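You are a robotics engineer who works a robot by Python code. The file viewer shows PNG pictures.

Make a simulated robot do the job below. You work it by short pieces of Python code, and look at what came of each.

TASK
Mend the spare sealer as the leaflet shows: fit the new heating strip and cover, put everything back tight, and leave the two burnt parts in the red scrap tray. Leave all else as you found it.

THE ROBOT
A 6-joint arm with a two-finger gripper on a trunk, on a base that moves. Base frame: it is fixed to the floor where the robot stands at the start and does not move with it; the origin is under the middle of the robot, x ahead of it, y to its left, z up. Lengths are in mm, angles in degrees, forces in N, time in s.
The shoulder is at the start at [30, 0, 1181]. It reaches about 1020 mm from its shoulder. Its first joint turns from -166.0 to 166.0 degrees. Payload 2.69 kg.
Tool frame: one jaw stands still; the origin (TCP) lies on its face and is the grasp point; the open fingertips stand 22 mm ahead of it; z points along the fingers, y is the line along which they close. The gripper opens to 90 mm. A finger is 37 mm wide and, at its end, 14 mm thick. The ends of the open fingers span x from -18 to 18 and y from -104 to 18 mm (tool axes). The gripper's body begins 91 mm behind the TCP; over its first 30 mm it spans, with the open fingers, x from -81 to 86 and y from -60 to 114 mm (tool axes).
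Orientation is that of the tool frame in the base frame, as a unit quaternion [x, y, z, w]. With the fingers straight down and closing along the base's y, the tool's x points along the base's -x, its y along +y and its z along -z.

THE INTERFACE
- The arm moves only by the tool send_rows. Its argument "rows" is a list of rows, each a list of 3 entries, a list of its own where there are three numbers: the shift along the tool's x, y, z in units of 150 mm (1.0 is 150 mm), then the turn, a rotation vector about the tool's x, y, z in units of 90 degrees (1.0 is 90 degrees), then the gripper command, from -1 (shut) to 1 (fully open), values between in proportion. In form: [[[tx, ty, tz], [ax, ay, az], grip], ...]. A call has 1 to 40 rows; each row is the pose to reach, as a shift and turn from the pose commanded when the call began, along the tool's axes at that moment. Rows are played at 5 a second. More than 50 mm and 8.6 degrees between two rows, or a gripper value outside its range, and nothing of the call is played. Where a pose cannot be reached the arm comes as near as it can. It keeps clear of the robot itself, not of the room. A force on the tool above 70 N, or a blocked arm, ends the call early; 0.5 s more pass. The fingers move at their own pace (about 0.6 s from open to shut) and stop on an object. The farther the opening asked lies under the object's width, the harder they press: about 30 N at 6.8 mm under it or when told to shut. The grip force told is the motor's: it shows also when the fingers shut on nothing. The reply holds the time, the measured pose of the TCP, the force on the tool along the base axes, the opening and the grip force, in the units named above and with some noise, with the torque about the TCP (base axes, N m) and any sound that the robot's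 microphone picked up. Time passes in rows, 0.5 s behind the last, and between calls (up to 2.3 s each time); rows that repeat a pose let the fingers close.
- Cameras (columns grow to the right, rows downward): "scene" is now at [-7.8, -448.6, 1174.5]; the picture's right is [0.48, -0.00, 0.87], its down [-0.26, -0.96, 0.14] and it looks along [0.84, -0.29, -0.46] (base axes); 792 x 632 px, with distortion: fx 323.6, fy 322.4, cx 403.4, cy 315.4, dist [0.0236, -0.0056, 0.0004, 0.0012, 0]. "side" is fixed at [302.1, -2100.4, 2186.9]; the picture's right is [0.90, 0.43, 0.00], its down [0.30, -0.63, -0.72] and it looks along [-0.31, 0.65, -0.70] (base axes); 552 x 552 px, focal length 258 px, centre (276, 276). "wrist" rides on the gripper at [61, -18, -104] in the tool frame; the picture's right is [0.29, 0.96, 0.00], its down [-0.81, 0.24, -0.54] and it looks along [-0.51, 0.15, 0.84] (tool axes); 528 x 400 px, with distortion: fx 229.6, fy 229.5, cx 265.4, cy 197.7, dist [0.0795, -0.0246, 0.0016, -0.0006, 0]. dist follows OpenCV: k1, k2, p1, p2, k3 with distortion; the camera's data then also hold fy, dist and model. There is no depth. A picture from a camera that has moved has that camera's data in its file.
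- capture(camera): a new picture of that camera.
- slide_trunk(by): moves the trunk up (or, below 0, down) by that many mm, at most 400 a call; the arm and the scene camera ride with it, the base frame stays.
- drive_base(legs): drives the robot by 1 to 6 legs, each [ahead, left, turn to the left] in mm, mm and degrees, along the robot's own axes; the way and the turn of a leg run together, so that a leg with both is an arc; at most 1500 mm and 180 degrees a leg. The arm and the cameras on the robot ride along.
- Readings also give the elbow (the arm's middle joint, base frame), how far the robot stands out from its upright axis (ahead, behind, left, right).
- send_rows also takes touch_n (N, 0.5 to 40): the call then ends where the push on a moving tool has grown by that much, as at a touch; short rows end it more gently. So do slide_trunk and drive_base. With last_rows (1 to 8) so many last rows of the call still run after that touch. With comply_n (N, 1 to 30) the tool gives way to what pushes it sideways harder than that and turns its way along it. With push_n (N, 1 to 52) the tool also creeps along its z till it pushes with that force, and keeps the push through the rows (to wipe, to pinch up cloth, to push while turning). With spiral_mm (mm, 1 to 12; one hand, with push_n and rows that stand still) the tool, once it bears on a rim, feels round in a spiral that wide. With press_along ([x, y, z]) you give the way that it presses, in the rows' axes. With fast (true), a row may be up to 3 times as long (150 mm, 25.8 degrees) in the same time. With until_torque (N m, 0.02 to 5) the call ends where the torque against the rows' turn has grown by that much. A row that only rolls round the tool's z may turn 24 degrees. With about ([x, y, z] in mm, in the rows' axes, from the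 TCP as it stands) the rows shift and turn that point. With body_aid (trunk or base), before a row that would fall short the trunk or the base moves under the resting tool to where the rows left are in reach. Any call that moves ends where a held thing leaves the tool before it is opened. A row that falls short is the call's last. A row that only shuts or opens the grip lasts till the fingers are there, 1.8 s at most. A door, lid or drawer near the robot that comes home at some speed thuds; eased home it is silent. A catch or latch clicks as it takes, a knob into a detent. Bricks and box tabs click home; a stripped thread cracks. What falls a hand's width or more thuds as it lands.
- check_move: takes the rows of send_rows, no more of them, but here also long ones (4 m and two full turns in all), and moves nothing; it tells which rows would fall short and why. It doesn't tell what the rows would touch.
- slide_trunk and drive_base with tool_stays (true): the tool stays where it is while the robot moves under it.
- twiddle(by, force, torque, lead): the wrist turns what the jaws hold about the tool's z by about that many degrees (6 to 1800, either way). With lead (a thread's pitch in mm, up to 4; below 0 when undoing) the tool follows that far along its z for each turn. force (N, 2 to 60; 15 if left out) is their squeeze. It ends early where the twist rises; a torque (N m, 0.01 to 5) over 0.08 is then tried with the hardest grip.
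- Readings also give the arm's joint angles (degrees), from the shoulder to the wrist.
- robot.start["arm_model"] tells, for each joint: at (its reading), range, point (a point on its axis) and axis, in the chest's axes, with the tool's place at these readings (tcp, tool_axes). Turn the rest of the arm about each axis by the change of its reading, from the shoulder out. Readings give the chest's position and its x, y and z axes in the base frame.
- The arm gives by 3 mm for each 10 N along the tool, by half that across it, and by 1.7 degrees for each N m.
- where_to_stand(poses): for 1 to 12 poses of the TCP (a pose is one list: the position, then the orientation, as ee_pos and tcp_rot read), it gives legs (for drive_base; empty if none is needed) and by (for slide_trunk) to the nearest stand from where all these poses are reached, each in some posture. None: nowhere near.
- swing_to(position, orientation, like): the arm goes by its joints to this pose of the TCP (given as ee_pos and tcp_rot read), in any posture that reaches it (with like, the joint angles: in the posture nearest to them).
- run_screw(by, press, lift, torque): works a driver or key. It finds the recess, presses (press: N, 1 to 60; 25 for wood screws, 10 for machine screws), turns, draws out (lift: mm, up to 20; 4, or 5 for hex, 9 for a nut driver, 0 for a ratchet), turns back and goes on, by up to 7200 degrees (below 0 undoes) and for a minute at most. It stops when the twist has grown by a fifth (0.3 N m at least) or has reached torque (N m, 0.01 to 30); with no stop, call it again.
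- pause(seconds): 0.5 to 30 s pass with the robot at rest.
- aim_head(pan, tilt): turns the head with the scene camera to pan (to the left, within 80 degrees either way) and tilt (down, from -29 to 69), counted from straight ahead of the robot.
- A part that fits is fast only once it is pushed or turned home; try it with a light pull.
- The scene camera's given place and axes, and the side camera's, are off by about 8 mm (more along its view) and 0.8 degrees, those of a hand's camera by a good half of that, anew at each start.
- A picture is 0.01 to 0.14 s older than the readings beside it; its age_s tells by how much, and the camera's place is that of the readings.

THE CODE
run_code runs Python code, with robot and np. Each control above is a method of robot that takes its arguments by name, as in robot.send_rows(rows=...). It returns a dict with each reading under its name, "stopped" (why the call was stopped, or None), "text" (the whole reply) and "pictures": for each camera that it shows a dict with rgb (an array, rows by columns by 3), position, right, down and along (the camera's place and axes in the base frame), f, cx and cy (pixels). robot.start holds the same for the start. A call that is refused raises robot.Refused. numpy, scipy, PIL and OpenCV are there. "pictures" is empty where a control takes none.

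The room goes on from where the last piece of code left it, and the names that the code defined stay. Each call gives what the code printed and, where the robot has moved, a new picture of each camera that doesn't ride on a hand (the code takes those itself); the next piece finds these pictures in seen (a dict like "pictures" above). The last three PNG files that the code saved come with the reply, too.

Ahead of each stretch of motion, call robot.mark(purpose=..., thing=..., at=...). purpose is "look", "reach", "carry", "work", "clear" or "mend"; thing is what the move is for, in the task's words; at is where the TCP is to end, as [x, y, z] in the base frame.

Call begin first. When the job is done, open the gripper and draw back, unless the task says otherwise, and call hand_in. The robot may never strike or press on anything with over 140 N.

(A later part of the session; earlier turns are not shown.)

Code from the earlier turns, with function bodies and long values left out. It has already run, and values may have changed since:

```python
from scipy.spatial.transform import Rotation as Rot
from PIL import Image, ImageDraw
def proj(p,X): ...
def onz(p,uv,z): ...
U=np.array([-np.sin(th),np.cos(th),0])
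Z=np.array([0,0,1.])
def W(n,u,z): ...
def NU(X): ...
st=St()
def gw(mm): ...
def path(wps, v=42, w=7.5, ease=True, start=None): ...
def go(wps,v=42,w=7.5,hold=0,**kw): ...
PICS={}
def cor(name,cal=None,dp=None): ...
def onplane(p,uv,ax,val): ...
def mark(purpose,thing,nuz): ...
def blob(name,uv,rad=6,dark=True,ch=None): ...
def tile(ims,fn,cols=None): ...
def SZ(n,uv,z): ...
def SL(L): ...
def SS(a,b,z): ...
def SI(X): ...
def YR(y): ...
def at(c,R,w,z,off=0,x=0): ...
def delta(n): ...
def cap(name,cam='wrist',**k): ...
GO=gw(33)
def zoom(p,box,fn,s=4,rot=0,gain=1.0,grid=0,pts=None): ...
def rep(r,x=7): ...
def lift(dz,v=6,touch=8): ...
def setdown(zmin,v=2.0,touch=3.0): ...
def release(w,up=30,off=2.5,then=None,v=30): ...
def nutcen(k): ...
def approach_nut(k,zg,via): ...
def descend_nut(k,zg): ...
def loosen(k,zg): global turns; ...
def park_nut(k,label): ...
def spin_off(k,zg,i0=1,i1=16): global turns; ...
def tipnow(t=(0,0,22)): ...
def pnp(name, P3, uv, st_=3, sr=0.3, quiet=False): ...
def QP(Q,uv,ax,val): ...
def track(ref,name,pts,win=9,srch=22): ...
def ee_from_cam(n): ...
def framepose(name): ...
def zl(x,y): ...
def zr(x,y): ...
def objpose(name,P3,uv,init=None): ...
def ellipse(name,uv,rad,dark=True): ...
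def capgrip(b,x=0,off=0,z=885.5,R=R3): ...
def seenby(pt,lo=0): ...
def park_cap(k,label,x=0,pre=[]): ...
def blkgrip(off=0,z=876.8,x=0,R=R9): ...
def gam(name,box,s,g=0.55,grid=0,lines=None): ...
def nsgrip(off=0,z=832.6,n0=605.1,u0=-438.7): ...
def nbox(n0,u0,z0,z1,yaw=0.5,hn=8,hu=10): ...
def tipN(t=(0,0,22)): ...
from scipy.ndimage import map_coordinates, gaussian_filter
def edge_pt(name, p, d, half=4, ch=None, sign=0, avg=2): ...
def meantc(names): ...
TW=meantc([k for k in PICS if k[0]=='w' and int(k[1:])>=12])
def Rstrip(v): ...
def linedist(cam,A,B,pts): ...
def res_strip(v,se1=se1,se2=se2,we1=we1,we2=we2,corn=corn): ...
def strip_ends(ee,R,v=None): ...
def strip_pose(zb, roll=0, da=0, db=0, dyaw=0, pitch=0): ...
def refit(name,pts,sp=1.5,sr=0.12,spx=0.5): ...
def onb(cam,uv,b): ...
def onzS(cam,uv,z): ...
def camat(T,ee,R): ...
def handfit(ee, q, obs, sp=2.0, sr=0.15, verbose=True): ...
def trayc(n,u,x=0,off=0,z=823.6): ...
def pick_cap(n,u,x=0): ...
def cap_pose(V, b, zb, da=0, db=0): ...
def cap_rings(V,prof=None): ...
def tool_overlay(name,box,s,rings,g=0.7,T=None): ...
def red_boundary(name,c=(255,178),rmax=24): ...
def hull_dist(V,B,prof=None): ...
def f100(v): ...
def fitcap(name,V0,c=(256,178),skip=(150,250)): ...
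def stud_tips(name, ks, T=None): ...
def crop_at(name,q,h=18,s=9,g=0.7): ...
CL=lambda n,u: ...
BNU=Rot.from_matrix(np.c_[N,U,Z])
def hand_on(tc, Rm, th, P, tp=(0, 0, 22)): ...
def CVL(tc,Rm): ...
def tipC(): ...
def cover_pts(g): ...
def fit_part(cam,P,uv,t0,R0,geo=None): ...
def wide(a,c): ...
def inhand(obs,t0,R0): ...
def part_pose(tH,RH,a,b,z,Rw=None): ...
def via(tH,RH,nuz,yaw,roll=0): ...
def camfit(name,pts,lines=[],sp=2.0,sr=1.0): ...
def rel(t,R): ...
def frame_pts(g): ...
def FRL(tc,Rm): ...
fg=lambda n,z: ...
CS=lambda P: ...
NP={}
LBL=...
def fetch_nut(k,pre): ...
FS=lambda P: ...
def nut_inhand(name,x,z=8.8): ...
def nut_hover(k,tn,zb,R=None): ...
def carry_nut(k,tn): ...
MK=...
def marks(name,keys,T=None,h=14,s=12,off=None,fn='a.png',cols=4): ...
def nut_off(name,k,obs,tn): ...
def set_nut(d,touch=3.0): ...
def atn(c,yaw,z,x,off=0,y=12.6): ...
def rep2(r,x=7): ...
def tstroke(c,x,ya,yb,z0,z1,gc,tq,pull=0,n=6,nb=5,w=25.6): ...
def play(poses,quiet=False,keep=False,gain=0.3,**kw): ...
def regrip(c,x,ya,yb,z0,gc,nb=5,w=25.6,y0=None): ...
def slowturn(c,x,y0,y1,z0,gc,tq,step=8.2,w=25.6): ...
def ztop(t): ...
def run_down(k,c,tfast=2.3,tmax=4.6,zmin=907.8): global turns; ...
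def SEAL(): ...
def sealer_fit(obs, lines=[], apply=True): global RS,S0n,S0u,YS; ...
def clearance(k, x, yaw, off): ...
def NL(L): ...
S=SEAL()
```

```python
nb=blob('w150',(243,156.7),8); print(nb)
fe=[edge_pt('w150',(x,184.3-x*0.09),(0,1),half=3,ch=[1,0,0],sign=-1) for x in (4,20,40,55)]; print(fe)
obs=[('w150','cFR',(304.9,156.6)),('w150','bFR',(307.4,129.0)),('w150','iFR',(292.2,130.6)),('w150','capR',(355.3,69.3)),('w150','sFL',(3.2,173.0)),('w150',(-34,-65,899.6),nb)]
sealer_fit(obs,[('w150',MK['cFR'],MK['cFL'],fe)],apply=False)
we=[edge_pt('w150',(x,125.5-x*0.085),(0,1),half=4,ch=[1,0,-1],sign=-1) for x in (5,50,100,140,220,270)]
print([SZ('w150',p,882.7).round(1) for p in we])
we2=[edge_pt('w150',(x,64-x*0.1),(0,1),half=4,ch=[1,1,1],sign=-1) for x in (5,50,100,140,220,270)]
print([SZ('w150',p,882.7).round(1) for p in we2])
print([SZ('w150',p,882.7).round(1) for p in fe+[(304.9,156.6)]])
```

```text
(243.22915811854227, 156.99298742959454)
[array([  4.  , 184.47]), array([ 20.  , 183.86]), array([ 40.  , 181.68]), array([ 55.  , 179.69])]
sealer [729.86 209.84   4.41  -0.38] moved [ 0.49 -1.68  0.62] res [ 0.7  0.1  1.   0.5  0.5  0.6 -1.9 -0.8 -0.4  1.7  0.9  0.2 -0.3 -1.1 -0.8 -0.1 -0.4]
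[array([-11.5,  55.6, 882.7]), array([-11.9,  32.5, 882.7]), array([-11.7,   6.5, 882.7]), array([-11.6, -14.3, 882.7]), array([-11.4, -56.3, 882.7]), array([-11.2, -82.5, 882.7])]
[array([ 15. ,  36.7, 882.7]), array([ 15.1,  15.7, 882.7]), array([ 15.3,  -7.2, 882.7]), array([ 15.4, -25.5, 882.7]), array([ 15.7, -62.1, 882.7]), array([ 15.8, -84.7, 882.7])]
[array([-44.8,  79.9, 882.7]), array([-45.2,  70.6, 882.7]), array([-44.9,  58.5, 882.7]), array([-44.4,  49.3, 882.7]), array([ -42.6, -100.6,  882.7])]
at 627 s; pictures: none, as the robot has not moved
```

```python
sealer_fit(obs,[('w150',MK['cFR'],MK['cFL'],fe)],apply=True)
YS=4.25; S0n=730.0; RS=Rot.from_rotvec(Z*np.radians(YS))*BNU
NUTP={'FR':(3.5,74,156),'BL':(-3.5,76,156),'BR':(3.5,22,106),'FL':(-3.5,26,106)}
c=onz(cor('w150'),nb,899.6); print(NU(c),SI(c)); c[2]=0
x,ya,yb=NUTP['FR']
GL=gw(21.5)
mark('work',LBL['FR'],NU(at(c,YR(ya),25.6,907.6,0,x)))
R=YR(yb)
r=go([(at(c,R,25.6,907.9,2.6,x),R,GO)],v=8,touch_n=6)
if not r['stopped']:
    g=at(c,R,25.6,907.9,0.3,x)
    r=play([(g,R,GO),(g,R,gw(28)),(g,R,GL),(g,R,GL)],keep=True); rep2(r,x)
cap('w151'); print(nut_inhand('w151',x,8.3))
gam('w151',(150,80,350,240),5,0.7,20).save('a.png')
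```

```text
sealer [729.86 209.84   4.41  -0.38] moved [ 0.49 -1.68  0.62] res [ 0.7  0.1  1.   0.5  0.5  0.6 -1.9 -0.8 -0.4  1.7  0.9  0.2 -0.3 -1.1 -0.8 -0.1 -0.4]
[701.25 142.85 899.6 ] [-33.64 -64.67 899.6 ]
t 627.6 nuz [692.91 130.93 907.7 ] cmd [692.8  129.96 907.84] yaw 160.4 lean n -0.24 u -0.22 F [-0.29  0.34  0.7 ] T [ 0.01  0.   -0.01] w 33.2 ff 0.0
t 629.3 nuz [693.9 131.5 908.2] cmd [693.53 131.7  907.9 ] yaw 159.8 lean n 0.22 u -0.13 F [ 1.51 -0.65 -0.1 ] T [-0.23  0.1  -0.04] w 25.3 ff 17.6
   >> mean force: [0.22, 0.41, 0.43]
2.90 t629 yaw 159.8 [-33.3 -65.2 908.2] zc 907.9 F [ 1.5 -0.6 -0.1] T [-0.23  0.1  -0.04] 25.3 17.6 None ['mean force: [0.22, 0.41, 0.43]']
[  3.15 -12.53   8.3 ]
at 629 s; pictures: scene, side, a.png
```

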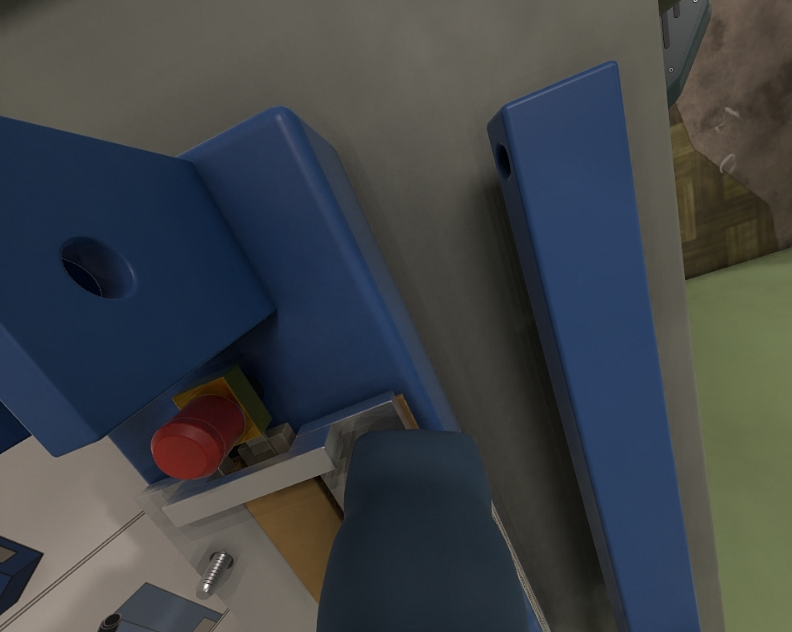

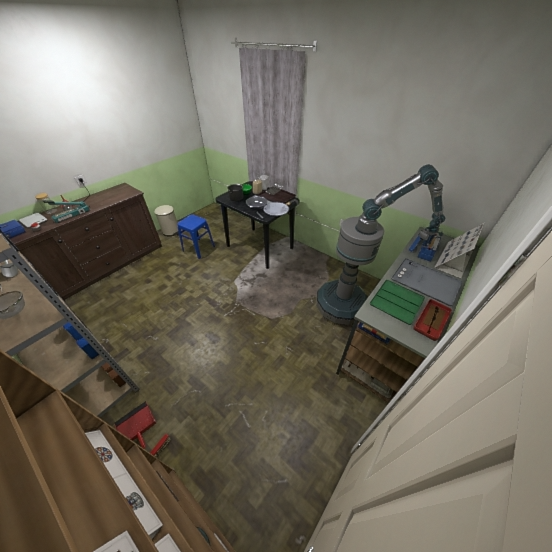

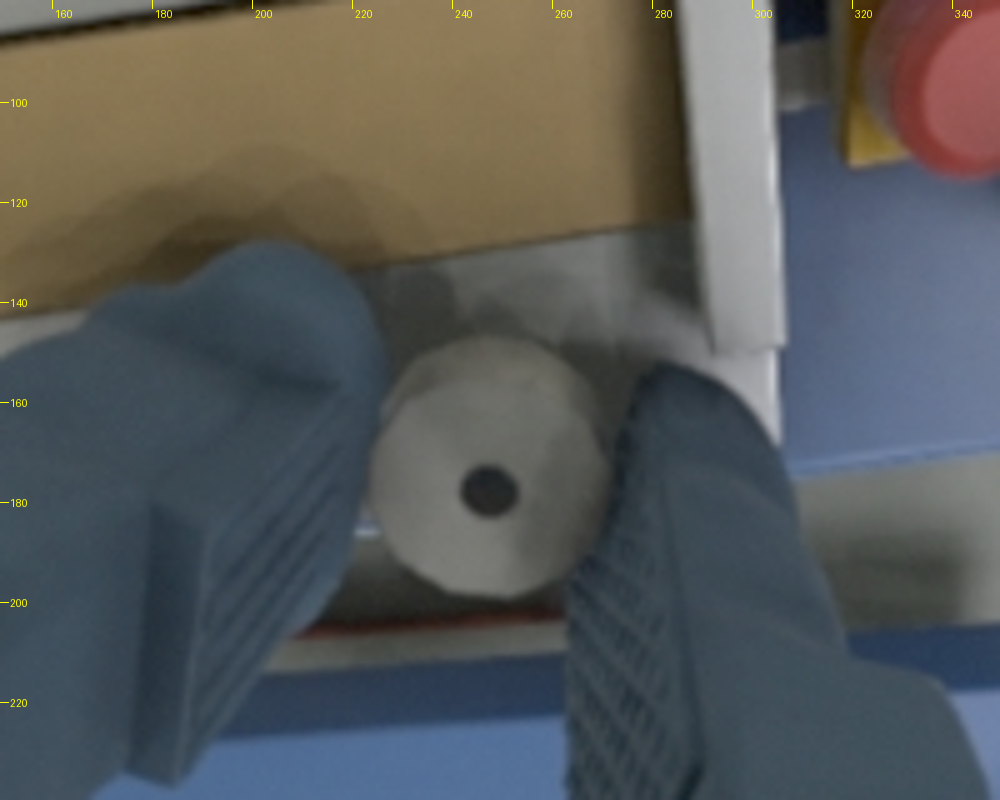

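```python
r=slowturn(c,x,yb,ya,907.5,gw(19.5),0.3); rep2(r,x); print(r['text'])
cap('w152'); print(nut_inhand('w152',x,8.3))
gam('w152',(150,80,350,240),5,0.7,20).save('a.png')
```

```text
2.90 t632 yaw 78.3 [-33.5 -64.9 909.2] zc 908.8 F [-0.8 -1.8  1.2] T [-0.01  0.02  0.03] 25.3 29.2 stopped in row 10: the torque grew by the amount asked; the commanded pose is now the measured one []
clock: 632.1
ee_pos: [704.9, -27.5, 909.2]
tcp_rot: [-0.529, 0.848, -0.001, -0.005]
force: [-1.2, -1.6, 1.2]
wrist_torque: [-0.01, 0.02, 0.03]
grip_width: 25.3
finger_force: 29.2
joint angles: [-35.4, 42.2, 0.0, 110.2, -0.2, 27.9, -42.4]
elbow: [506.3, -103.6, 1463.0]
joints allow a turn about the tool's z of: [210.0, -130.0]
trunk travel left (down, up): [-256.0, 284.0]
robot x, y, heading: [202.7, -206.2, -14.1]
stands out: [512.0, 270.0, 364.0, 270.0]
chest position: [201.1, -204.9, 1187.8]
chest axes: [[0.9703, -0.242, -0.0027], [0.242, 0.9703, -0.0015], [0.0029, 0.0008, 1.0]]
head pan, tilt: [-0.1, 18.0]
stopped in row 10: the torque grew by the amount asked; the commanded pose is now the measured one
[  3.51 -12.38   8.3 ]
at 632 s; pictures: scene, side, a.png
```

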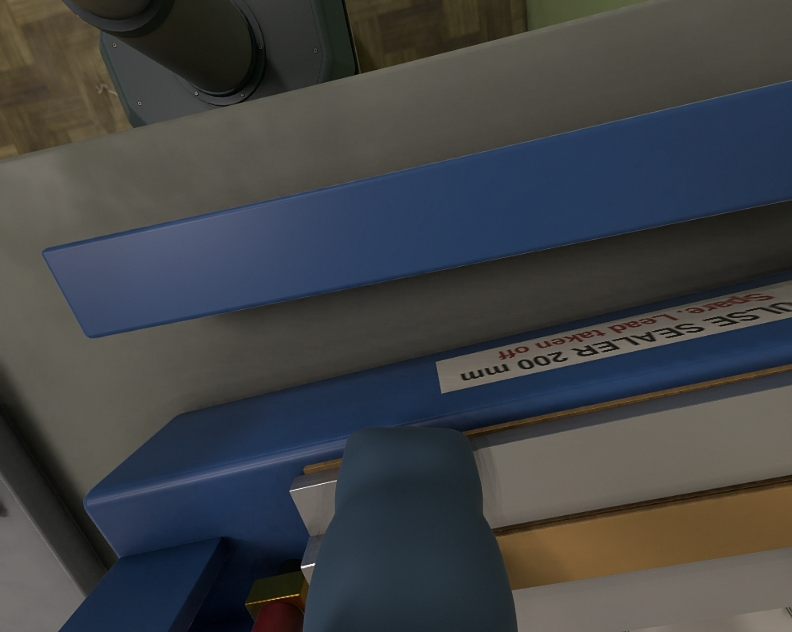

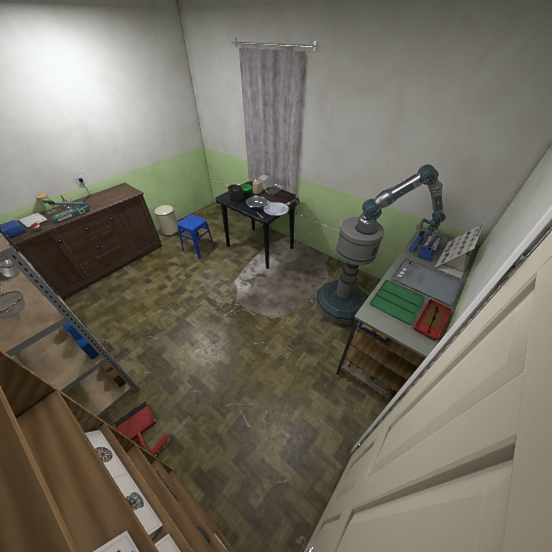

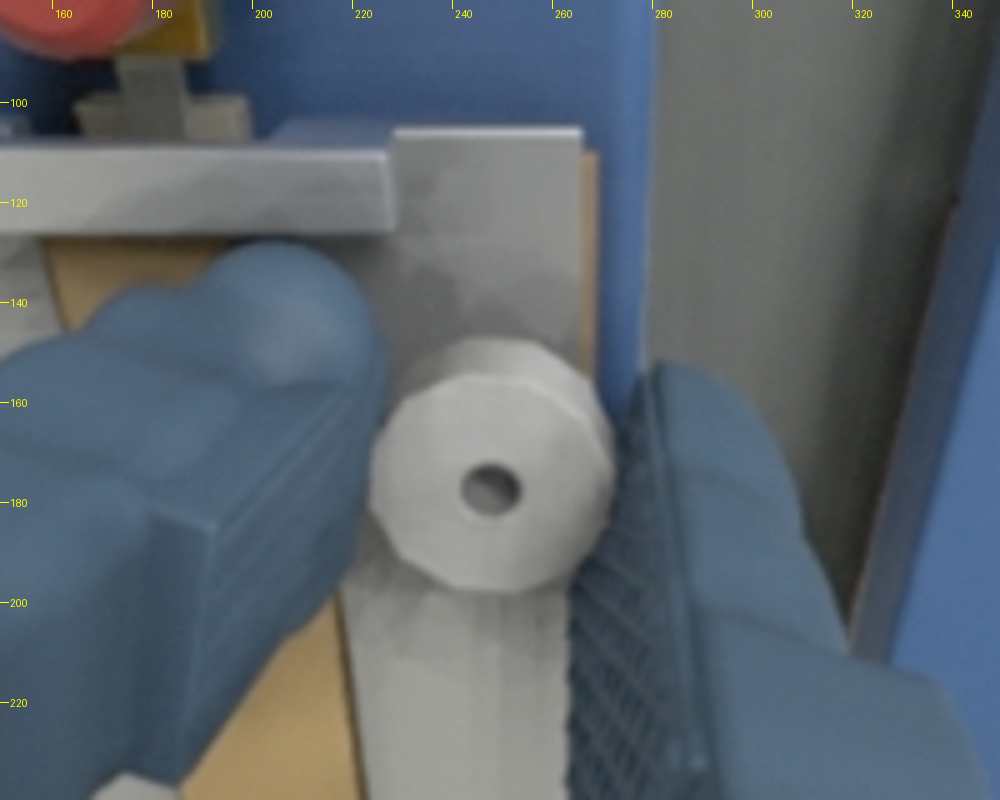

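```python
turns=3.13
def regrip2(c,x,y0,yb,z0,gc,w=25.6):
    nb=max(1,int(np.ceil(abs(yb-y0)/18.5)))
    ps=[(st.p,st.R,GO)]
    for y in np.linspace(y0,yb,nb+1): ps.append((at(c,YR(y),w,z0,2.6,x),YR(y),GO))
    g=at(c,YR(yb),w,z0,0.2,x)
    ps+=[(g,YR(yb),GO),(g,YR(yb),gw(27)),(g,YR(yb),gc)]
    return play(ps,keep=True,fast=True,quiet=True)
r=regrip2(c,x,74,130,907.3,gw(18.5)); rep2(r,x)
cap('w153'); print(nut_inhand('w153',x,8.3))
if not r['stopped'] and r['grip_width']>23 and np.linalg.norm(r['force'])<9:
    r=slowturn(c,x,130,76,907.3,gw(18.5),0.5,step=4); rep2(r,x)
cap('w154'); print(nut_inhand('w154',x,8.3))
tile([gam('w153',(170,100,320,240),4,0.7,20),gam('w154',(170,100,320,240),4,0.7,20)],'a.png',cols=2)
```

```text
3.13 t635 yaw 134.6 [-34.3 -65.3 907.3] zc 907.3 F [ 2.2  2.7 -0.6] T [-0.19  0.23 -0.03] 25.3 29.2 None ['mean force: [2.4, 1.53, -0.23]']
[  1.88 -12.57   8.3 ]
3.13 t640 yaw 80.9 [-34.4 -66.1 907. ] zc 907.1 F [2.4 0.2 0.6] T [-0.04  0.18  0.28] 25.2 27.5 None []
[  2.73 -12.09   8.3 ]
at 640 s; pictures: scene, side, a.png
```

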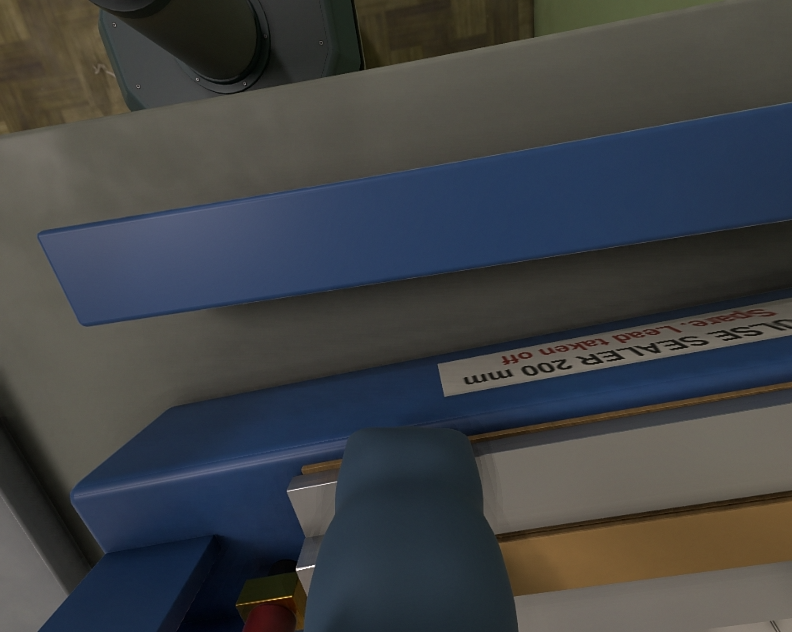

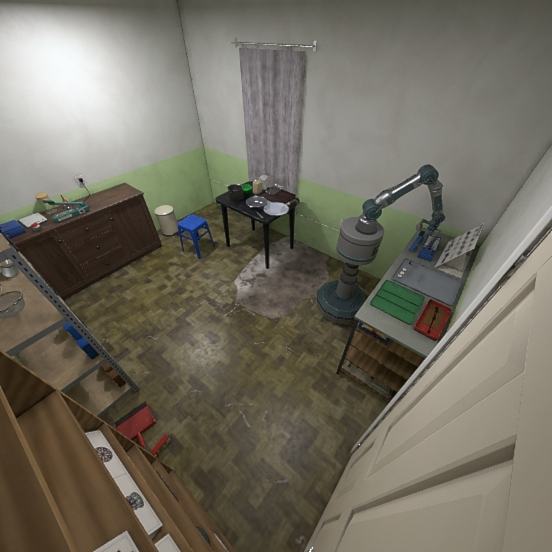

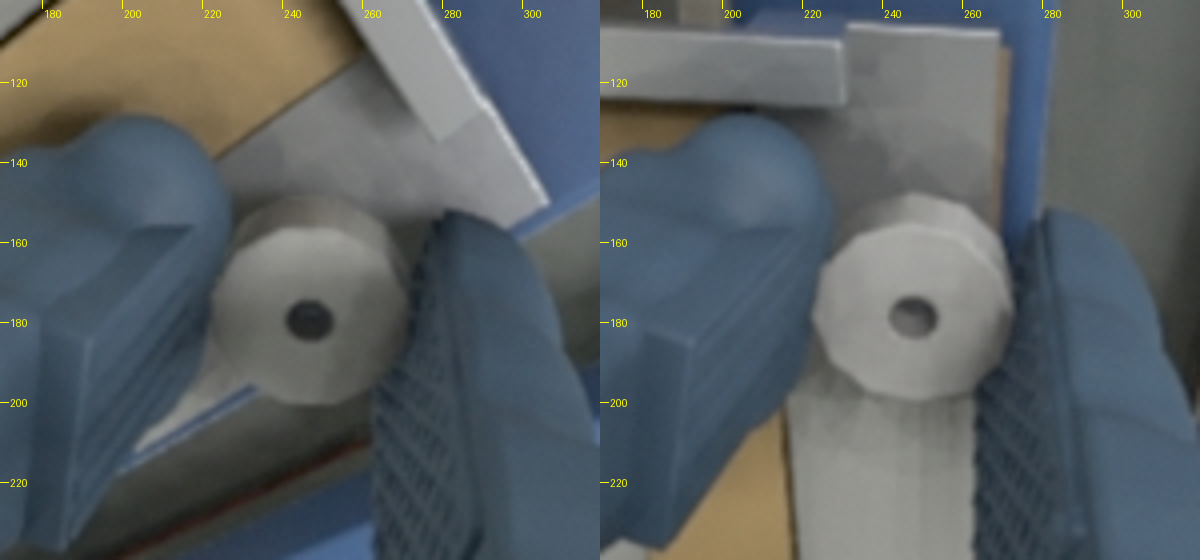

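```python
def nut_rect(name,x=3.5,z=8.2,h=17,res=.08):
    t=nut_inhand(name,x,z); g=np.arange(-h,h,res); X,Y=np.meshgrid(g,g)
    P=np.stack([t[0]-Y,t[1]+X,np.full_like(X,z)],-1).reshape(-1,3); q=proj(TW,P)
    a=PICS[name]['rgb'].astype(float)
    im=np.stack([map_coordinates(a[...,k],[q[:,1],q[:,0]],order=3) for k in range(3)],-1).reshape(len(g),len(g),3)
    lo,hi=np.percentile(im,2),np.percentile(im,99.5)
    return Image.fromarray(np.clip((im-lo)/(hi-lo)*255,0,255).astype(np.uint8))
tile([nut_rect(n) for n in('w151','w152','w153','w154')],'a.png',cols=2)
```

```text
at 640 s; pictures: a.png
```

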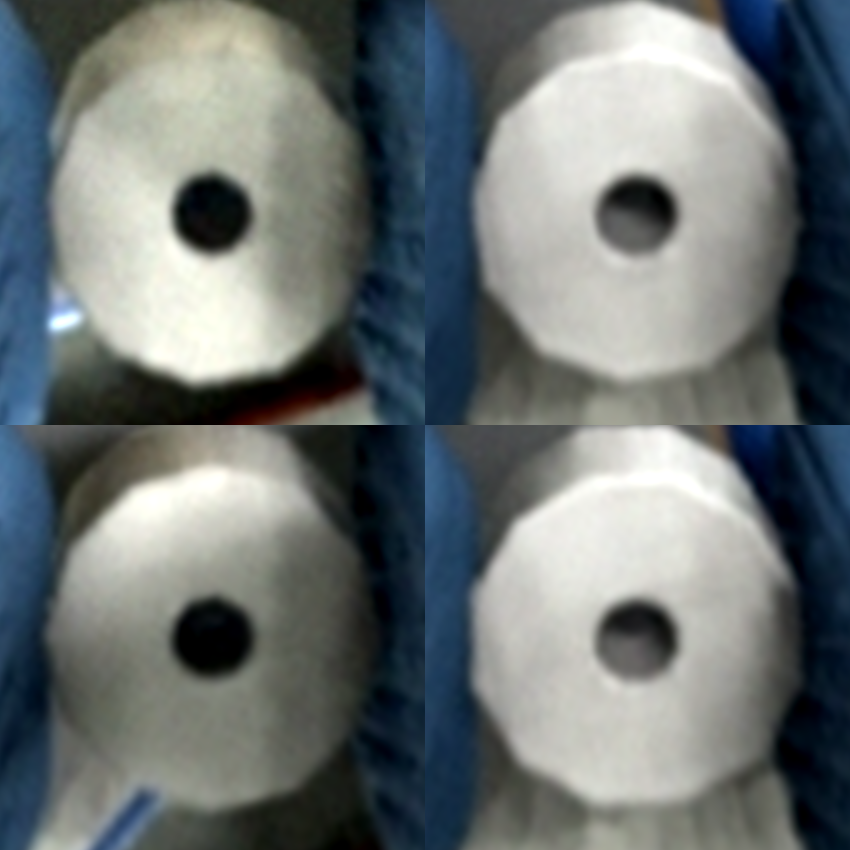

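```python
def nut_phase(name,x=3.5,z=8.2):
    t=nut_inhand(name,x,z); a=PICS[name]['rgb'].astype(float); ch=a[...,0]
    out=[]
    for th in np.arange(100,262,2.):
        d=np.array([np.cos(np.radians(th)),np.sin(np.radians(th)),0]); rr=np.arange(11,15.5,.05)
        q=proj(TW,t+rr[:,None]*d); v=gaussian_filter(map_coordinates(ch,[q[:,1],q[:,0]],order=3),3); g=-np.gradient(v); i=np.argmax(np.abs(g)); out.append((th,rr[i],abs(g[i])))
    o=np.array(out); w=o[:,2]/o[:,2].max(); T=np.radians(o[:,0])
    A=np.c_[np.ones(len(o)),np.cos(T),np.sin(T),np.cos(12*T),np.sin(12*T)]
    co=np.linalg.lstsq(A*w[:,None],o[:,1]*w,rcond=None)[0]
    return np.degrees(np.arctan2(co[4],co[3]))/12, np.hypot(co[3],co[4]),co[0]
for n in('w151','w152','w153','w154'): print(n,np.round(nut_phase(n),2))
```

```text
w151 [ 4.38  0.22 13.04]
w152 [ 5.31  0.22 13.17]
w153 [ 2.69  0.28 13.42]
w154 [13.87  0.25 13.48]
at 640 s; pictures: none, as the robot has not moved
```

```python
im=gam('w154',(0,0,528,400),2,0.7,20); d=ImageDraw.Draw(im)
for k,X in MK.items():
    q=proj(cor('w154'),[SS(*X)])[0]; d.ellipse([(q[0]+.5)*2-2,(q[1]+.5)*2-2,(q[0]+.5)*2+2,(q[1]+.5)*2+2],fill=(0,255,0)); d.text(((q[0]+3)*2,q[1]*2),k,fill='red')
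im.save('b.png')
marks('w154',['cFR','cBR','bFR','iFR','bBR','iBR','sBR','sFL'],off=np.zeros(3))
```

```text
at 640 s; pictures: b.png, a.png
```

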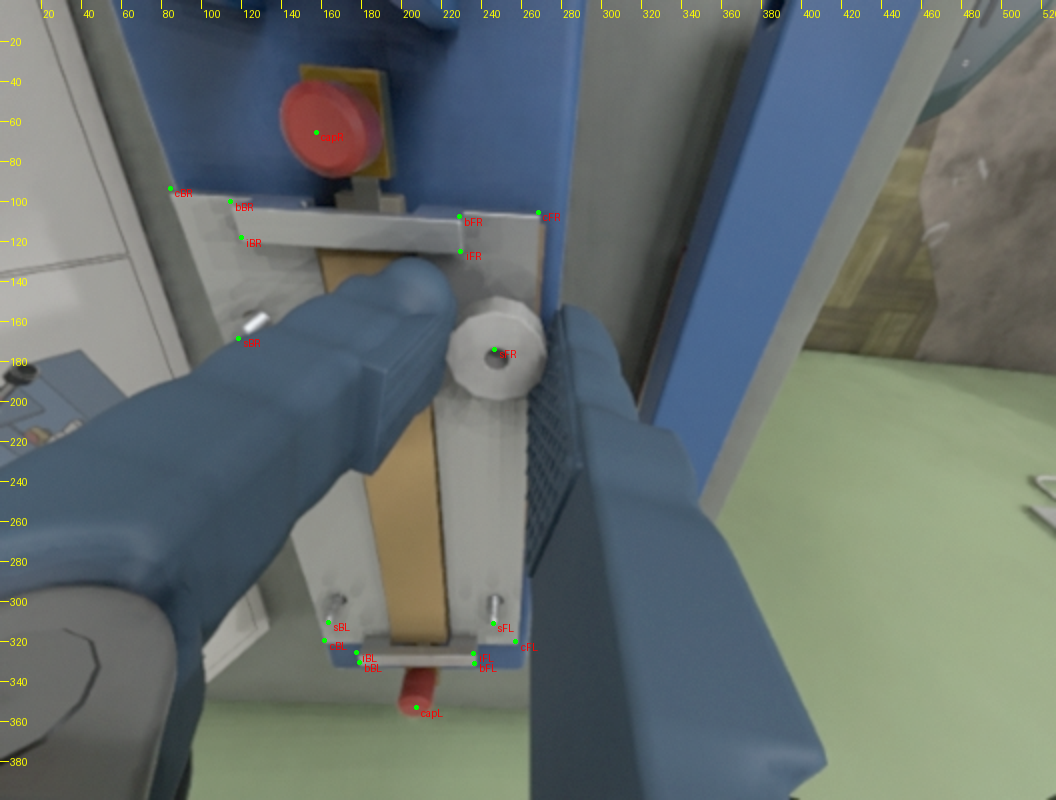

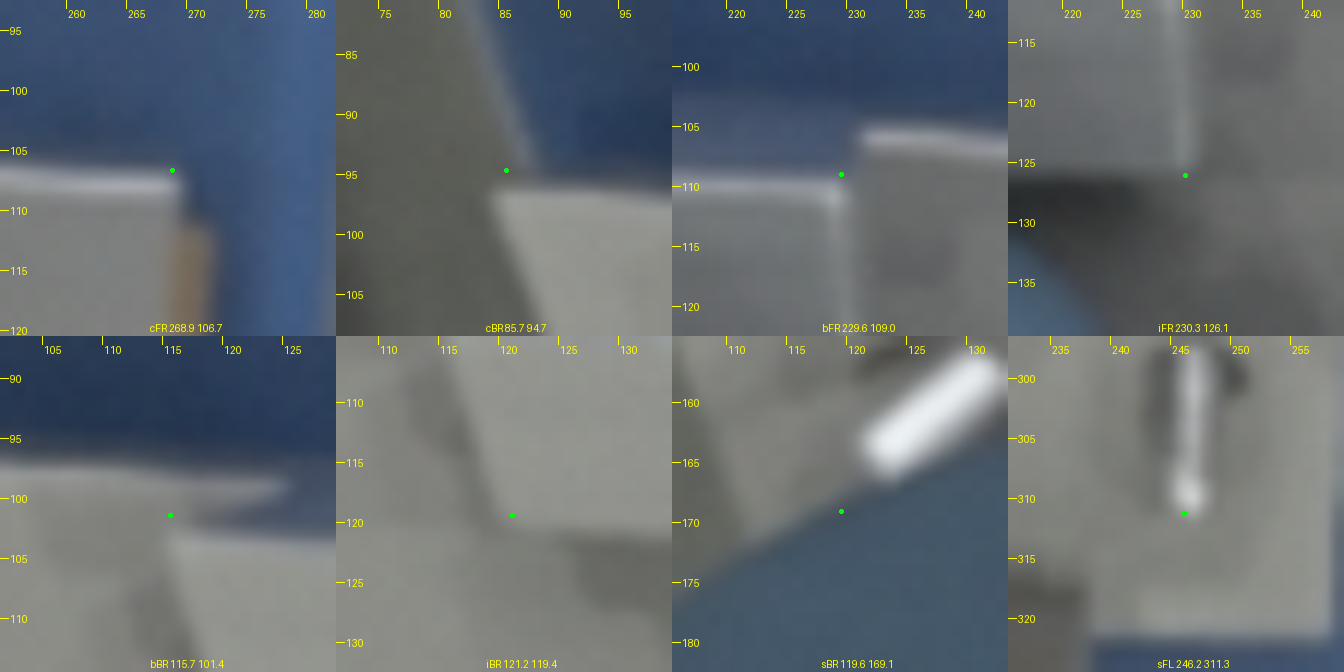

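```python
sealer_fit([('w154','cFR',(269.7,107.0)),('w154','cBR',(84.3,96.2)),('w154','bFR',(230.2,109.6)),('w154','iFR',(230.9,126.2)),('w154','bBR',(115.3,102.8)),('w154','iBR',(120.3,120.3)),('w154','sFL',(246.5,310.5))]+obs,apply=False)
ims=[]
for k,y in(('BL',140),('BL',110),('BR',90),('FL',90)):
    R=YR(y); tn=np.array([NUTP[k][0],-12.8,8.8]); p=nut_hover(k,tn,900,R); cam=camat(TW,p,R)
    im=Image.fromarray(PICS['w154']['rgb']).copy(); d=ImageDraw.Draw(im)
    for kk,X in MK.items():
        if (SS(*X)-cam['position'])@cam['along']<20: continue
        q=proj(cam,[SS(*X)])[0]; d.ellipse([q[0]-2,q[1]-2,q[0]+2,q[1]+2],fill=(0,255,0)); d.text((q[0]+3,q[1]),kk,fill='yellow')
    ims.append(im)
tile(ims,'a.png',cols=2)
```

```text
sealer [729.82 210.28   4.38  -0.29] moved [-0.18  0.44  0.13] res [-1.4 -0.8  0.9 -1.3 -1.1 -1.  -1.1 -0.5 -0.1 -1.4  0.4 -0.9 -0.   0.6 -0.   0.3  0.2  0.8 -0.4  0.9 -3.  -0.5 -1.5  1.9  0.1  0.4 -0.3]
at 640 s; pictures: a.png
```

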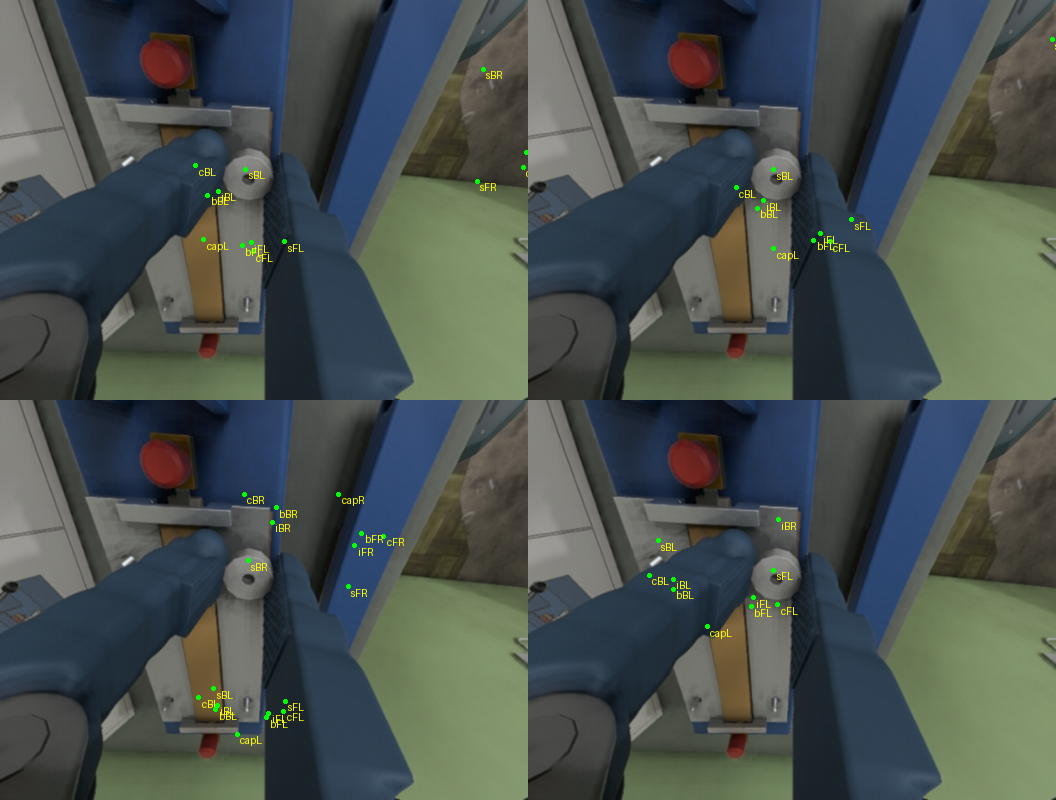

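```python
sp=dict(seen['side']); 
im=Image.fromarray(sp['rgb']).crop((400,190,500,300)).resize((1000,1100),Image.BICUBIC); d=ImageDraw.Draw(im)
for i in range(400,500,10): d.text(((i-400)*10,0),str(i),fill='yellow')
for i in range(190,300,10): d.text((0,(i-190)*10),str(i),fill='yellow')
print(sp.keys())
def pside(X):
    v=np.array(X)-sp['position']; return np.array([sp['cx']+sp['f']*(v@sp['right'])/(v@sp['along']),sp['cy']+sp['f']*(v@sp['down'])/(v@sp['along'])])
for lean_,col in((20,'red'),(30,'green'),(40,'blue')):
    for u in(-22,400):
        a=pside(W(830,u,820)); b=pside(W(830+300*np.sin(np.radians(lean_)),u,820+300*np.cos(np.radians(lean_))))
        d.line([tuple((a-[400,190]+.5)*10),tuple((b-[400,190]+.5)*10)],fill=col,width=2)
im.save('a.png')
```

```text
dict_keys(['position', 'right', 'down', 'along', 'f', 'cx', 'cy', 'age_s', 'rgb'])
at 640 s; pictures: a.png
```

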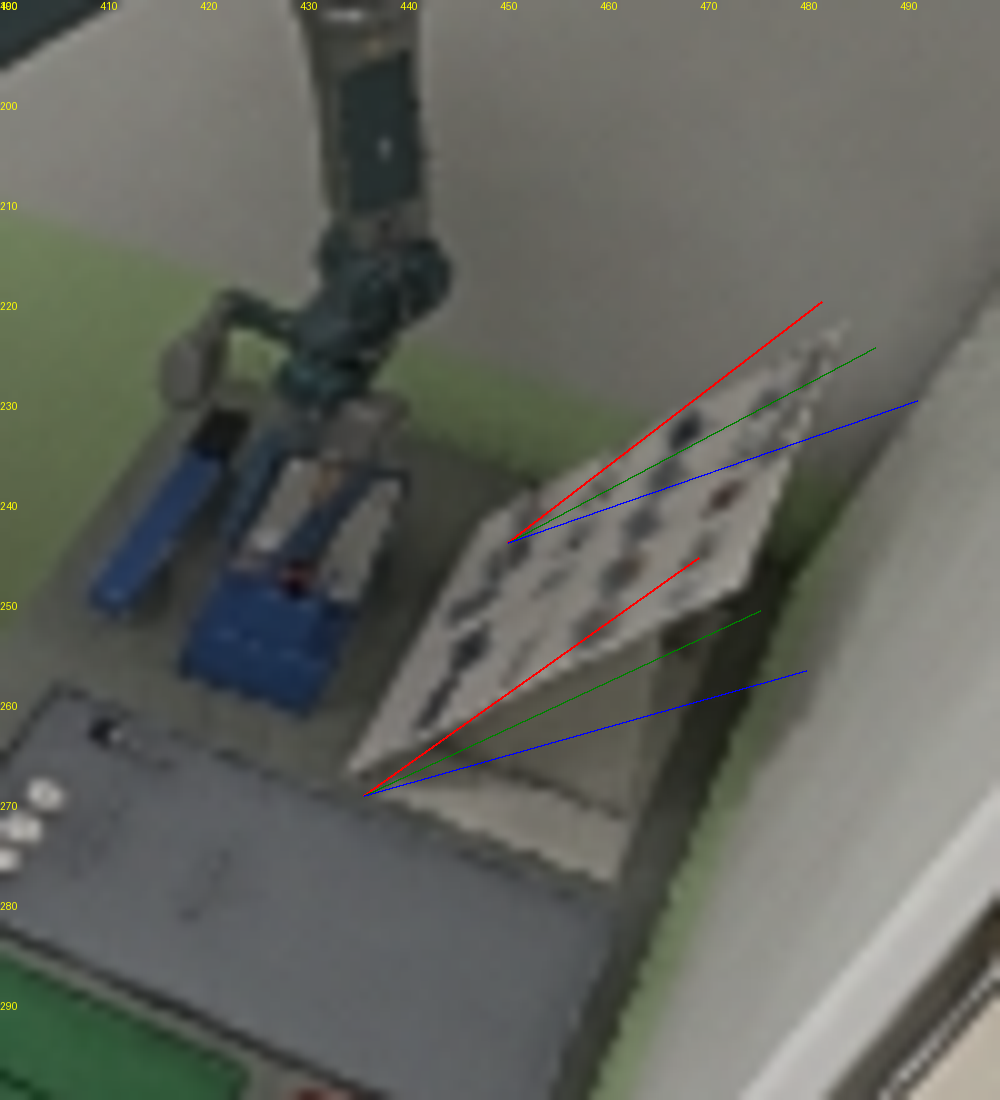

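```python
S0n,S0u,YS=729.9,210.1,4.3; RS=Rot.from_rotvec(Z*np.radians(YS))*BNU
RN=YR(90)
def leave_nut(k):
    p=st.p.copy(); R=st.R; back=R.apply([0,2.6,0])
    mark('clear',LBL[k],NU(p+back+Z*34))
    ps=[(p,R,GO),(p+back+Z*0.5,R,GO)]
    return ps
def fetch_nut(k,src,ps0,pre):
    x=NUTP[k][0]; c=W(*NP[src],0)
    ps=ps0+path(pre+[(at(c,RN,25.6,905,2.8,x)+14*U,RN,GO),(at(c,RN,25.6,872,2.8,x),RN,GO)],start=ps0[-1])
    return ps
def take_nut(k,src):
    x=NUTP[k][0]; c=W(*NP[src],0)
    r=go([(at(c,RN,25.6,847.3,2.6,x),RN,GO)],v=9,touch_n=5)
    if r['stopped']: return r
    g=at(c,RN,25.6,847.3,0,x)
    return play([(g,RN,GO),(g,RN,gw(28)),(g,RN,GL),(g,RN,GL)],keep=True)
ps0=leave_nut('FR'); p=ps0[-1][0]; q=NU(p)
r=play(ps0+path([(p+Z*30,st.R,GO)],v=22,start=ps0[-1],ease=False),quiet=True)
mark('reach',LBL['BL'],NU(at(W(*NP['BR'],0),RN,25.6,847.3,0,-3.5)))
ps=fetch_nut('BL','BR',[(st.p,st.R,GO)],[(W(q[0]-3,q[1]-22,966),YR(80),GO),(W(668,10,972),RN,GO)])[1:]
r=play(ps)
cap('w155'); cap('s155','scene')
g=proj(cor('w155'),[W(*NP['BR'],838.7)])[0]; b=blob('w155',g,7); print(g,b,NU(onz(cor('w155'),b,838.7)),NP['BR'])
gam('w155',(150,60,350,260),4,0.7,20).save('a.png')
```

```text
t 644.5 nuz [ 648.83 -211.28  871.  ] cmd [ 648.63 -211.01  871.7 ] yaw 94.4 lean n -0.19 u 0.13 F [ 0.58  0.56 -0.2 ] T [-0.01  0.01 -0.05] w 33.5 ff 0.1
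[244.35 168.17] (243.64099521868488, 167.7617361713012) [ 664.35 -206.36  838.7 ] [ 663.84 -206.24]
at 645 s; pictures: scene, side, a.png
```

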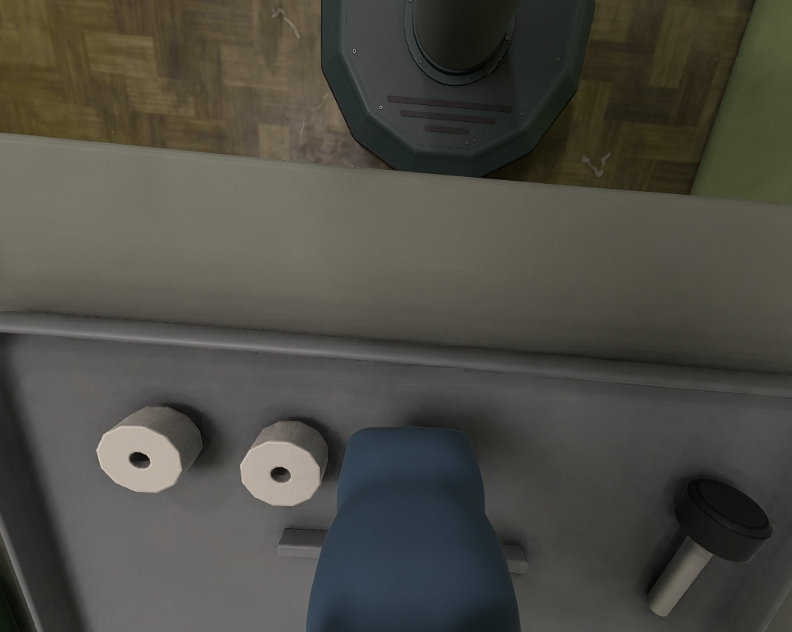

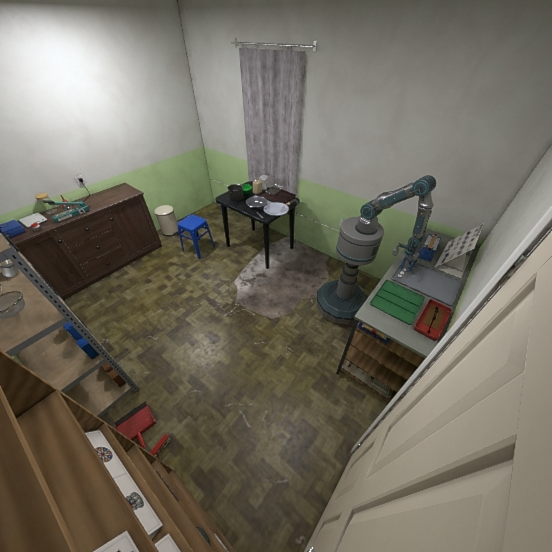

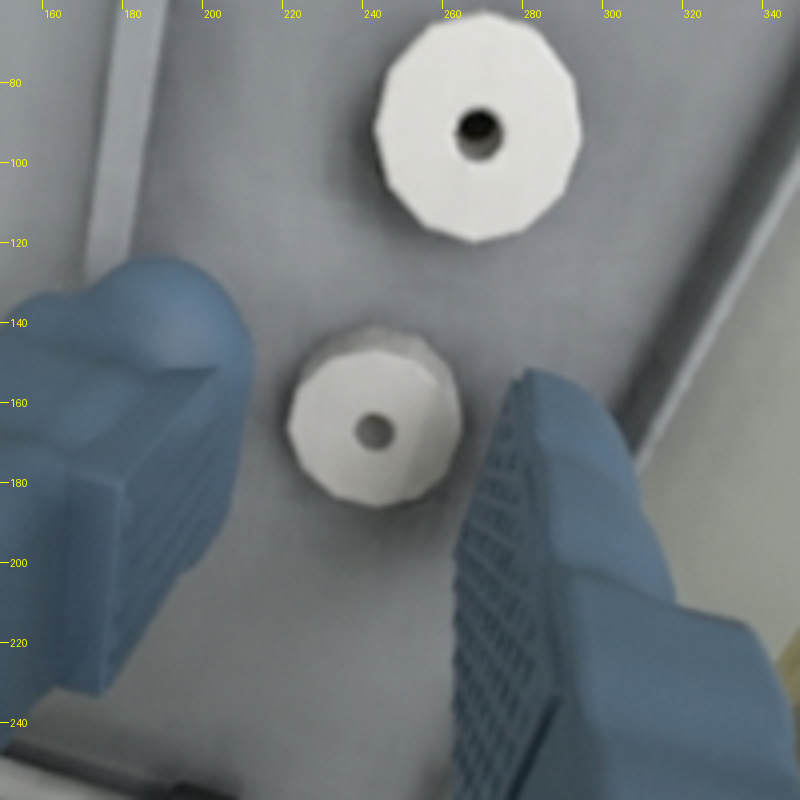

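```python
NP['BR']=np.array([664.3,-206.3])
for k_ in('FL','BL'):
    print(k_,NP[k_])
g=proj(cor('w155'),[W(*NP['FL'],838.7)])[0]; print(g, NU(onz(cor('w155'),(269.4,93.2),838.7)))
r=take_nut('BL','BR')
cap('w156'); tn=nut_inhand('w156',-3.5); print(tn)
def nut_model(t,R=None):
    R=R or Rot.identity(); a=np.linspace(0,2*np.pi,49)
    ring=lambda r_,z_:t+R.apply(np.c_[r_*np.cos(a),r_*np.sin(a),np.full(49,z_)])
    return [ring(13,0),ring(13,16),ring(3.15,0)]
tile([gam('w156',(205,140,295,230),8,0.7,10),tool_overlay('w156',(205,140,295,230),8,nut_model(tn))],'a.png',cols=2)
```

```text
FL [ 663.76 -251.94]
BL [ 661.61 -297.19]
[270.26  94.76] [ 664.46 -252.48  838.7 ]
t 646.1 nuz [ 650.94 -211.46  846.5 ] cmd [ 649.73 -211.1   847.06] yaw 94.4 lean n -0.09 u 0.07 F [0.29 0.49 0.7 ] T [-0.01 -0.03  0.02] w 33.5 ff 0.1
t 647.4 nuz [ 653.43 -210.31  845.7 ] cmd [ 651.8  -210.75  847.3 ] yaw 94.4 lean n 0.23 u 0.12 F [1.02 0.05 1.5 ] T [ 0.01 -0.06  0.01] w 25.2 ff 17.2
   >> mean force: [-0.19, -0.15, 0.37]
[ -5.06 -11.62   8.8 ]
at 647 s; pictures: scene, side, a.png
```

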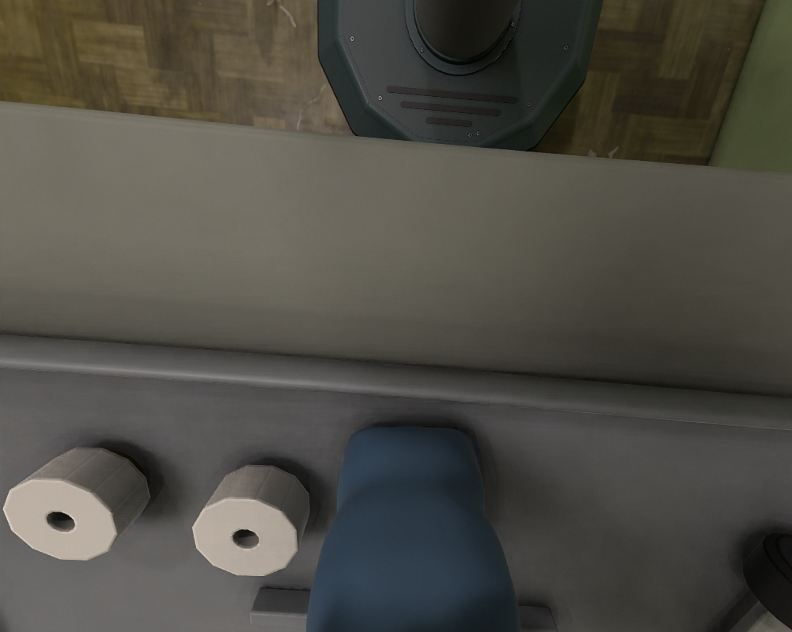

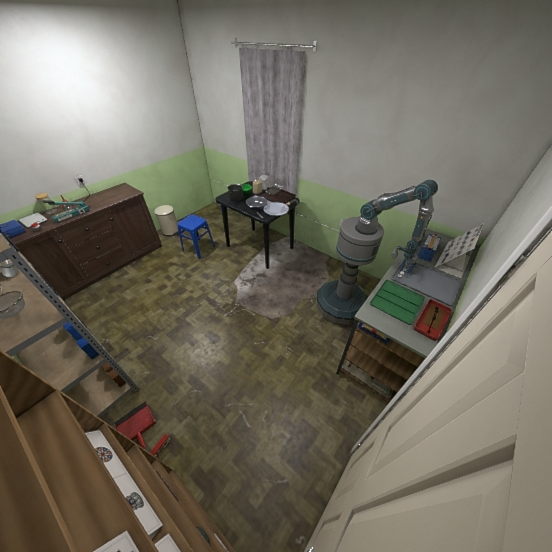

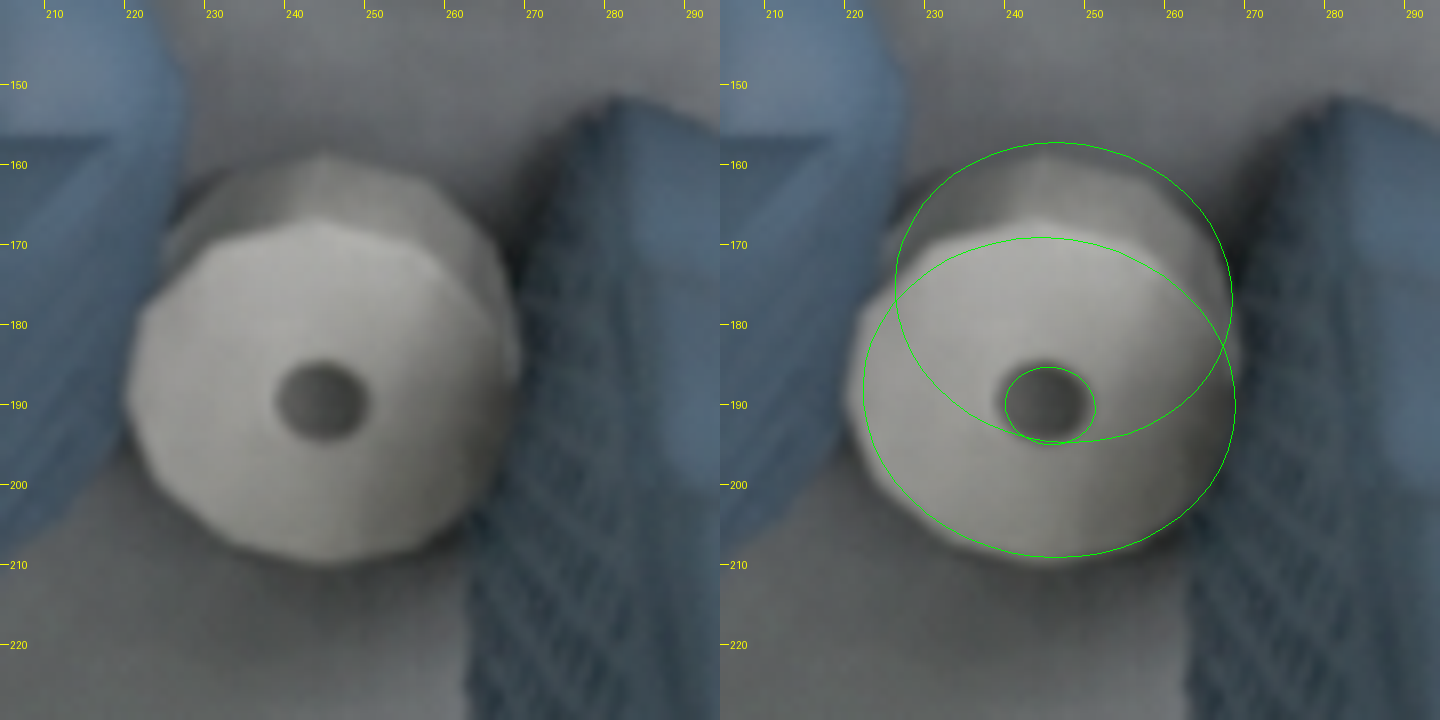

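```python
def bore(name,g,rad=8.5):
    # edge fit of the bore
    a=PICS[name]['rgb'].astype(float).sum(2); c=np.array(g,float)
    for it in range(3):
        P=[]
        for th in np.radians(np.arange(0,360,15)):
            d=np.array([np.cos(th),np.sin(th)]); rr=np.arange(2.5,rad,.1); q=c+rr[:,None]*d
            v=gaussian_filter(map_coordinates(a,[q[:,1],q[:,0]],order=3),3); gr=np.gradient(v); P.append(c+d*rr[np.argmax(gr)])
        P=np.array(P); c=np.median((P[:12]+P[12:])/2,axis=0)*2-c if it<0 else P.mean(0)*2-c if it==0 else (P.mean(0)-c)*2+c
    return c
def nut_inhand(name,x,z=8.0):
    g=proj(TW,[(x,-12.8,z)])[0]; b=bore(name,blob(name,g,8)); return onplane(TW,b,2,z)
def nut_model(t,ph,h=13,R=None,r=13.35):
    R=R or Rot.identity(); a=np.radians(ph+30*np.arange(13)); a2=np.linspace(0,2*np.pi,49)
    ring=lambda r_,z_,a:t+R.apply(np.c_[r_*np.cos(a),r_*np.sin(a),np.full(len(a),z_)])
    return [ring(r,0,a),ring(r,h,a)[[9,10,11,12,1,2,3]],ring(3.15,0,a2)]
tn=nut_inhand('w156',-3.5,7.3); t4=nut_inhand('w154',3.5,8.0); print(tn,t4)
ph=nut_phase('w156',-3.5,7.3); print(ph)
tile([tool_overlay('w156',(210,145,285,220),9,nut_model(tn,ph[0])),tool_overlay('w154',(210,135,285,210),9,nut_model(t4,13.9))],'a.png',cols=2)
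```

```text
[ -3.93 -12.36   7.3 ] [  2.67 -12.26   8.  ]
(np.float64(-14.307179250749032), np.float64(0.13279020997595795), np.float64(13.13353328588727))
at 647 s; pictures: a.png
```

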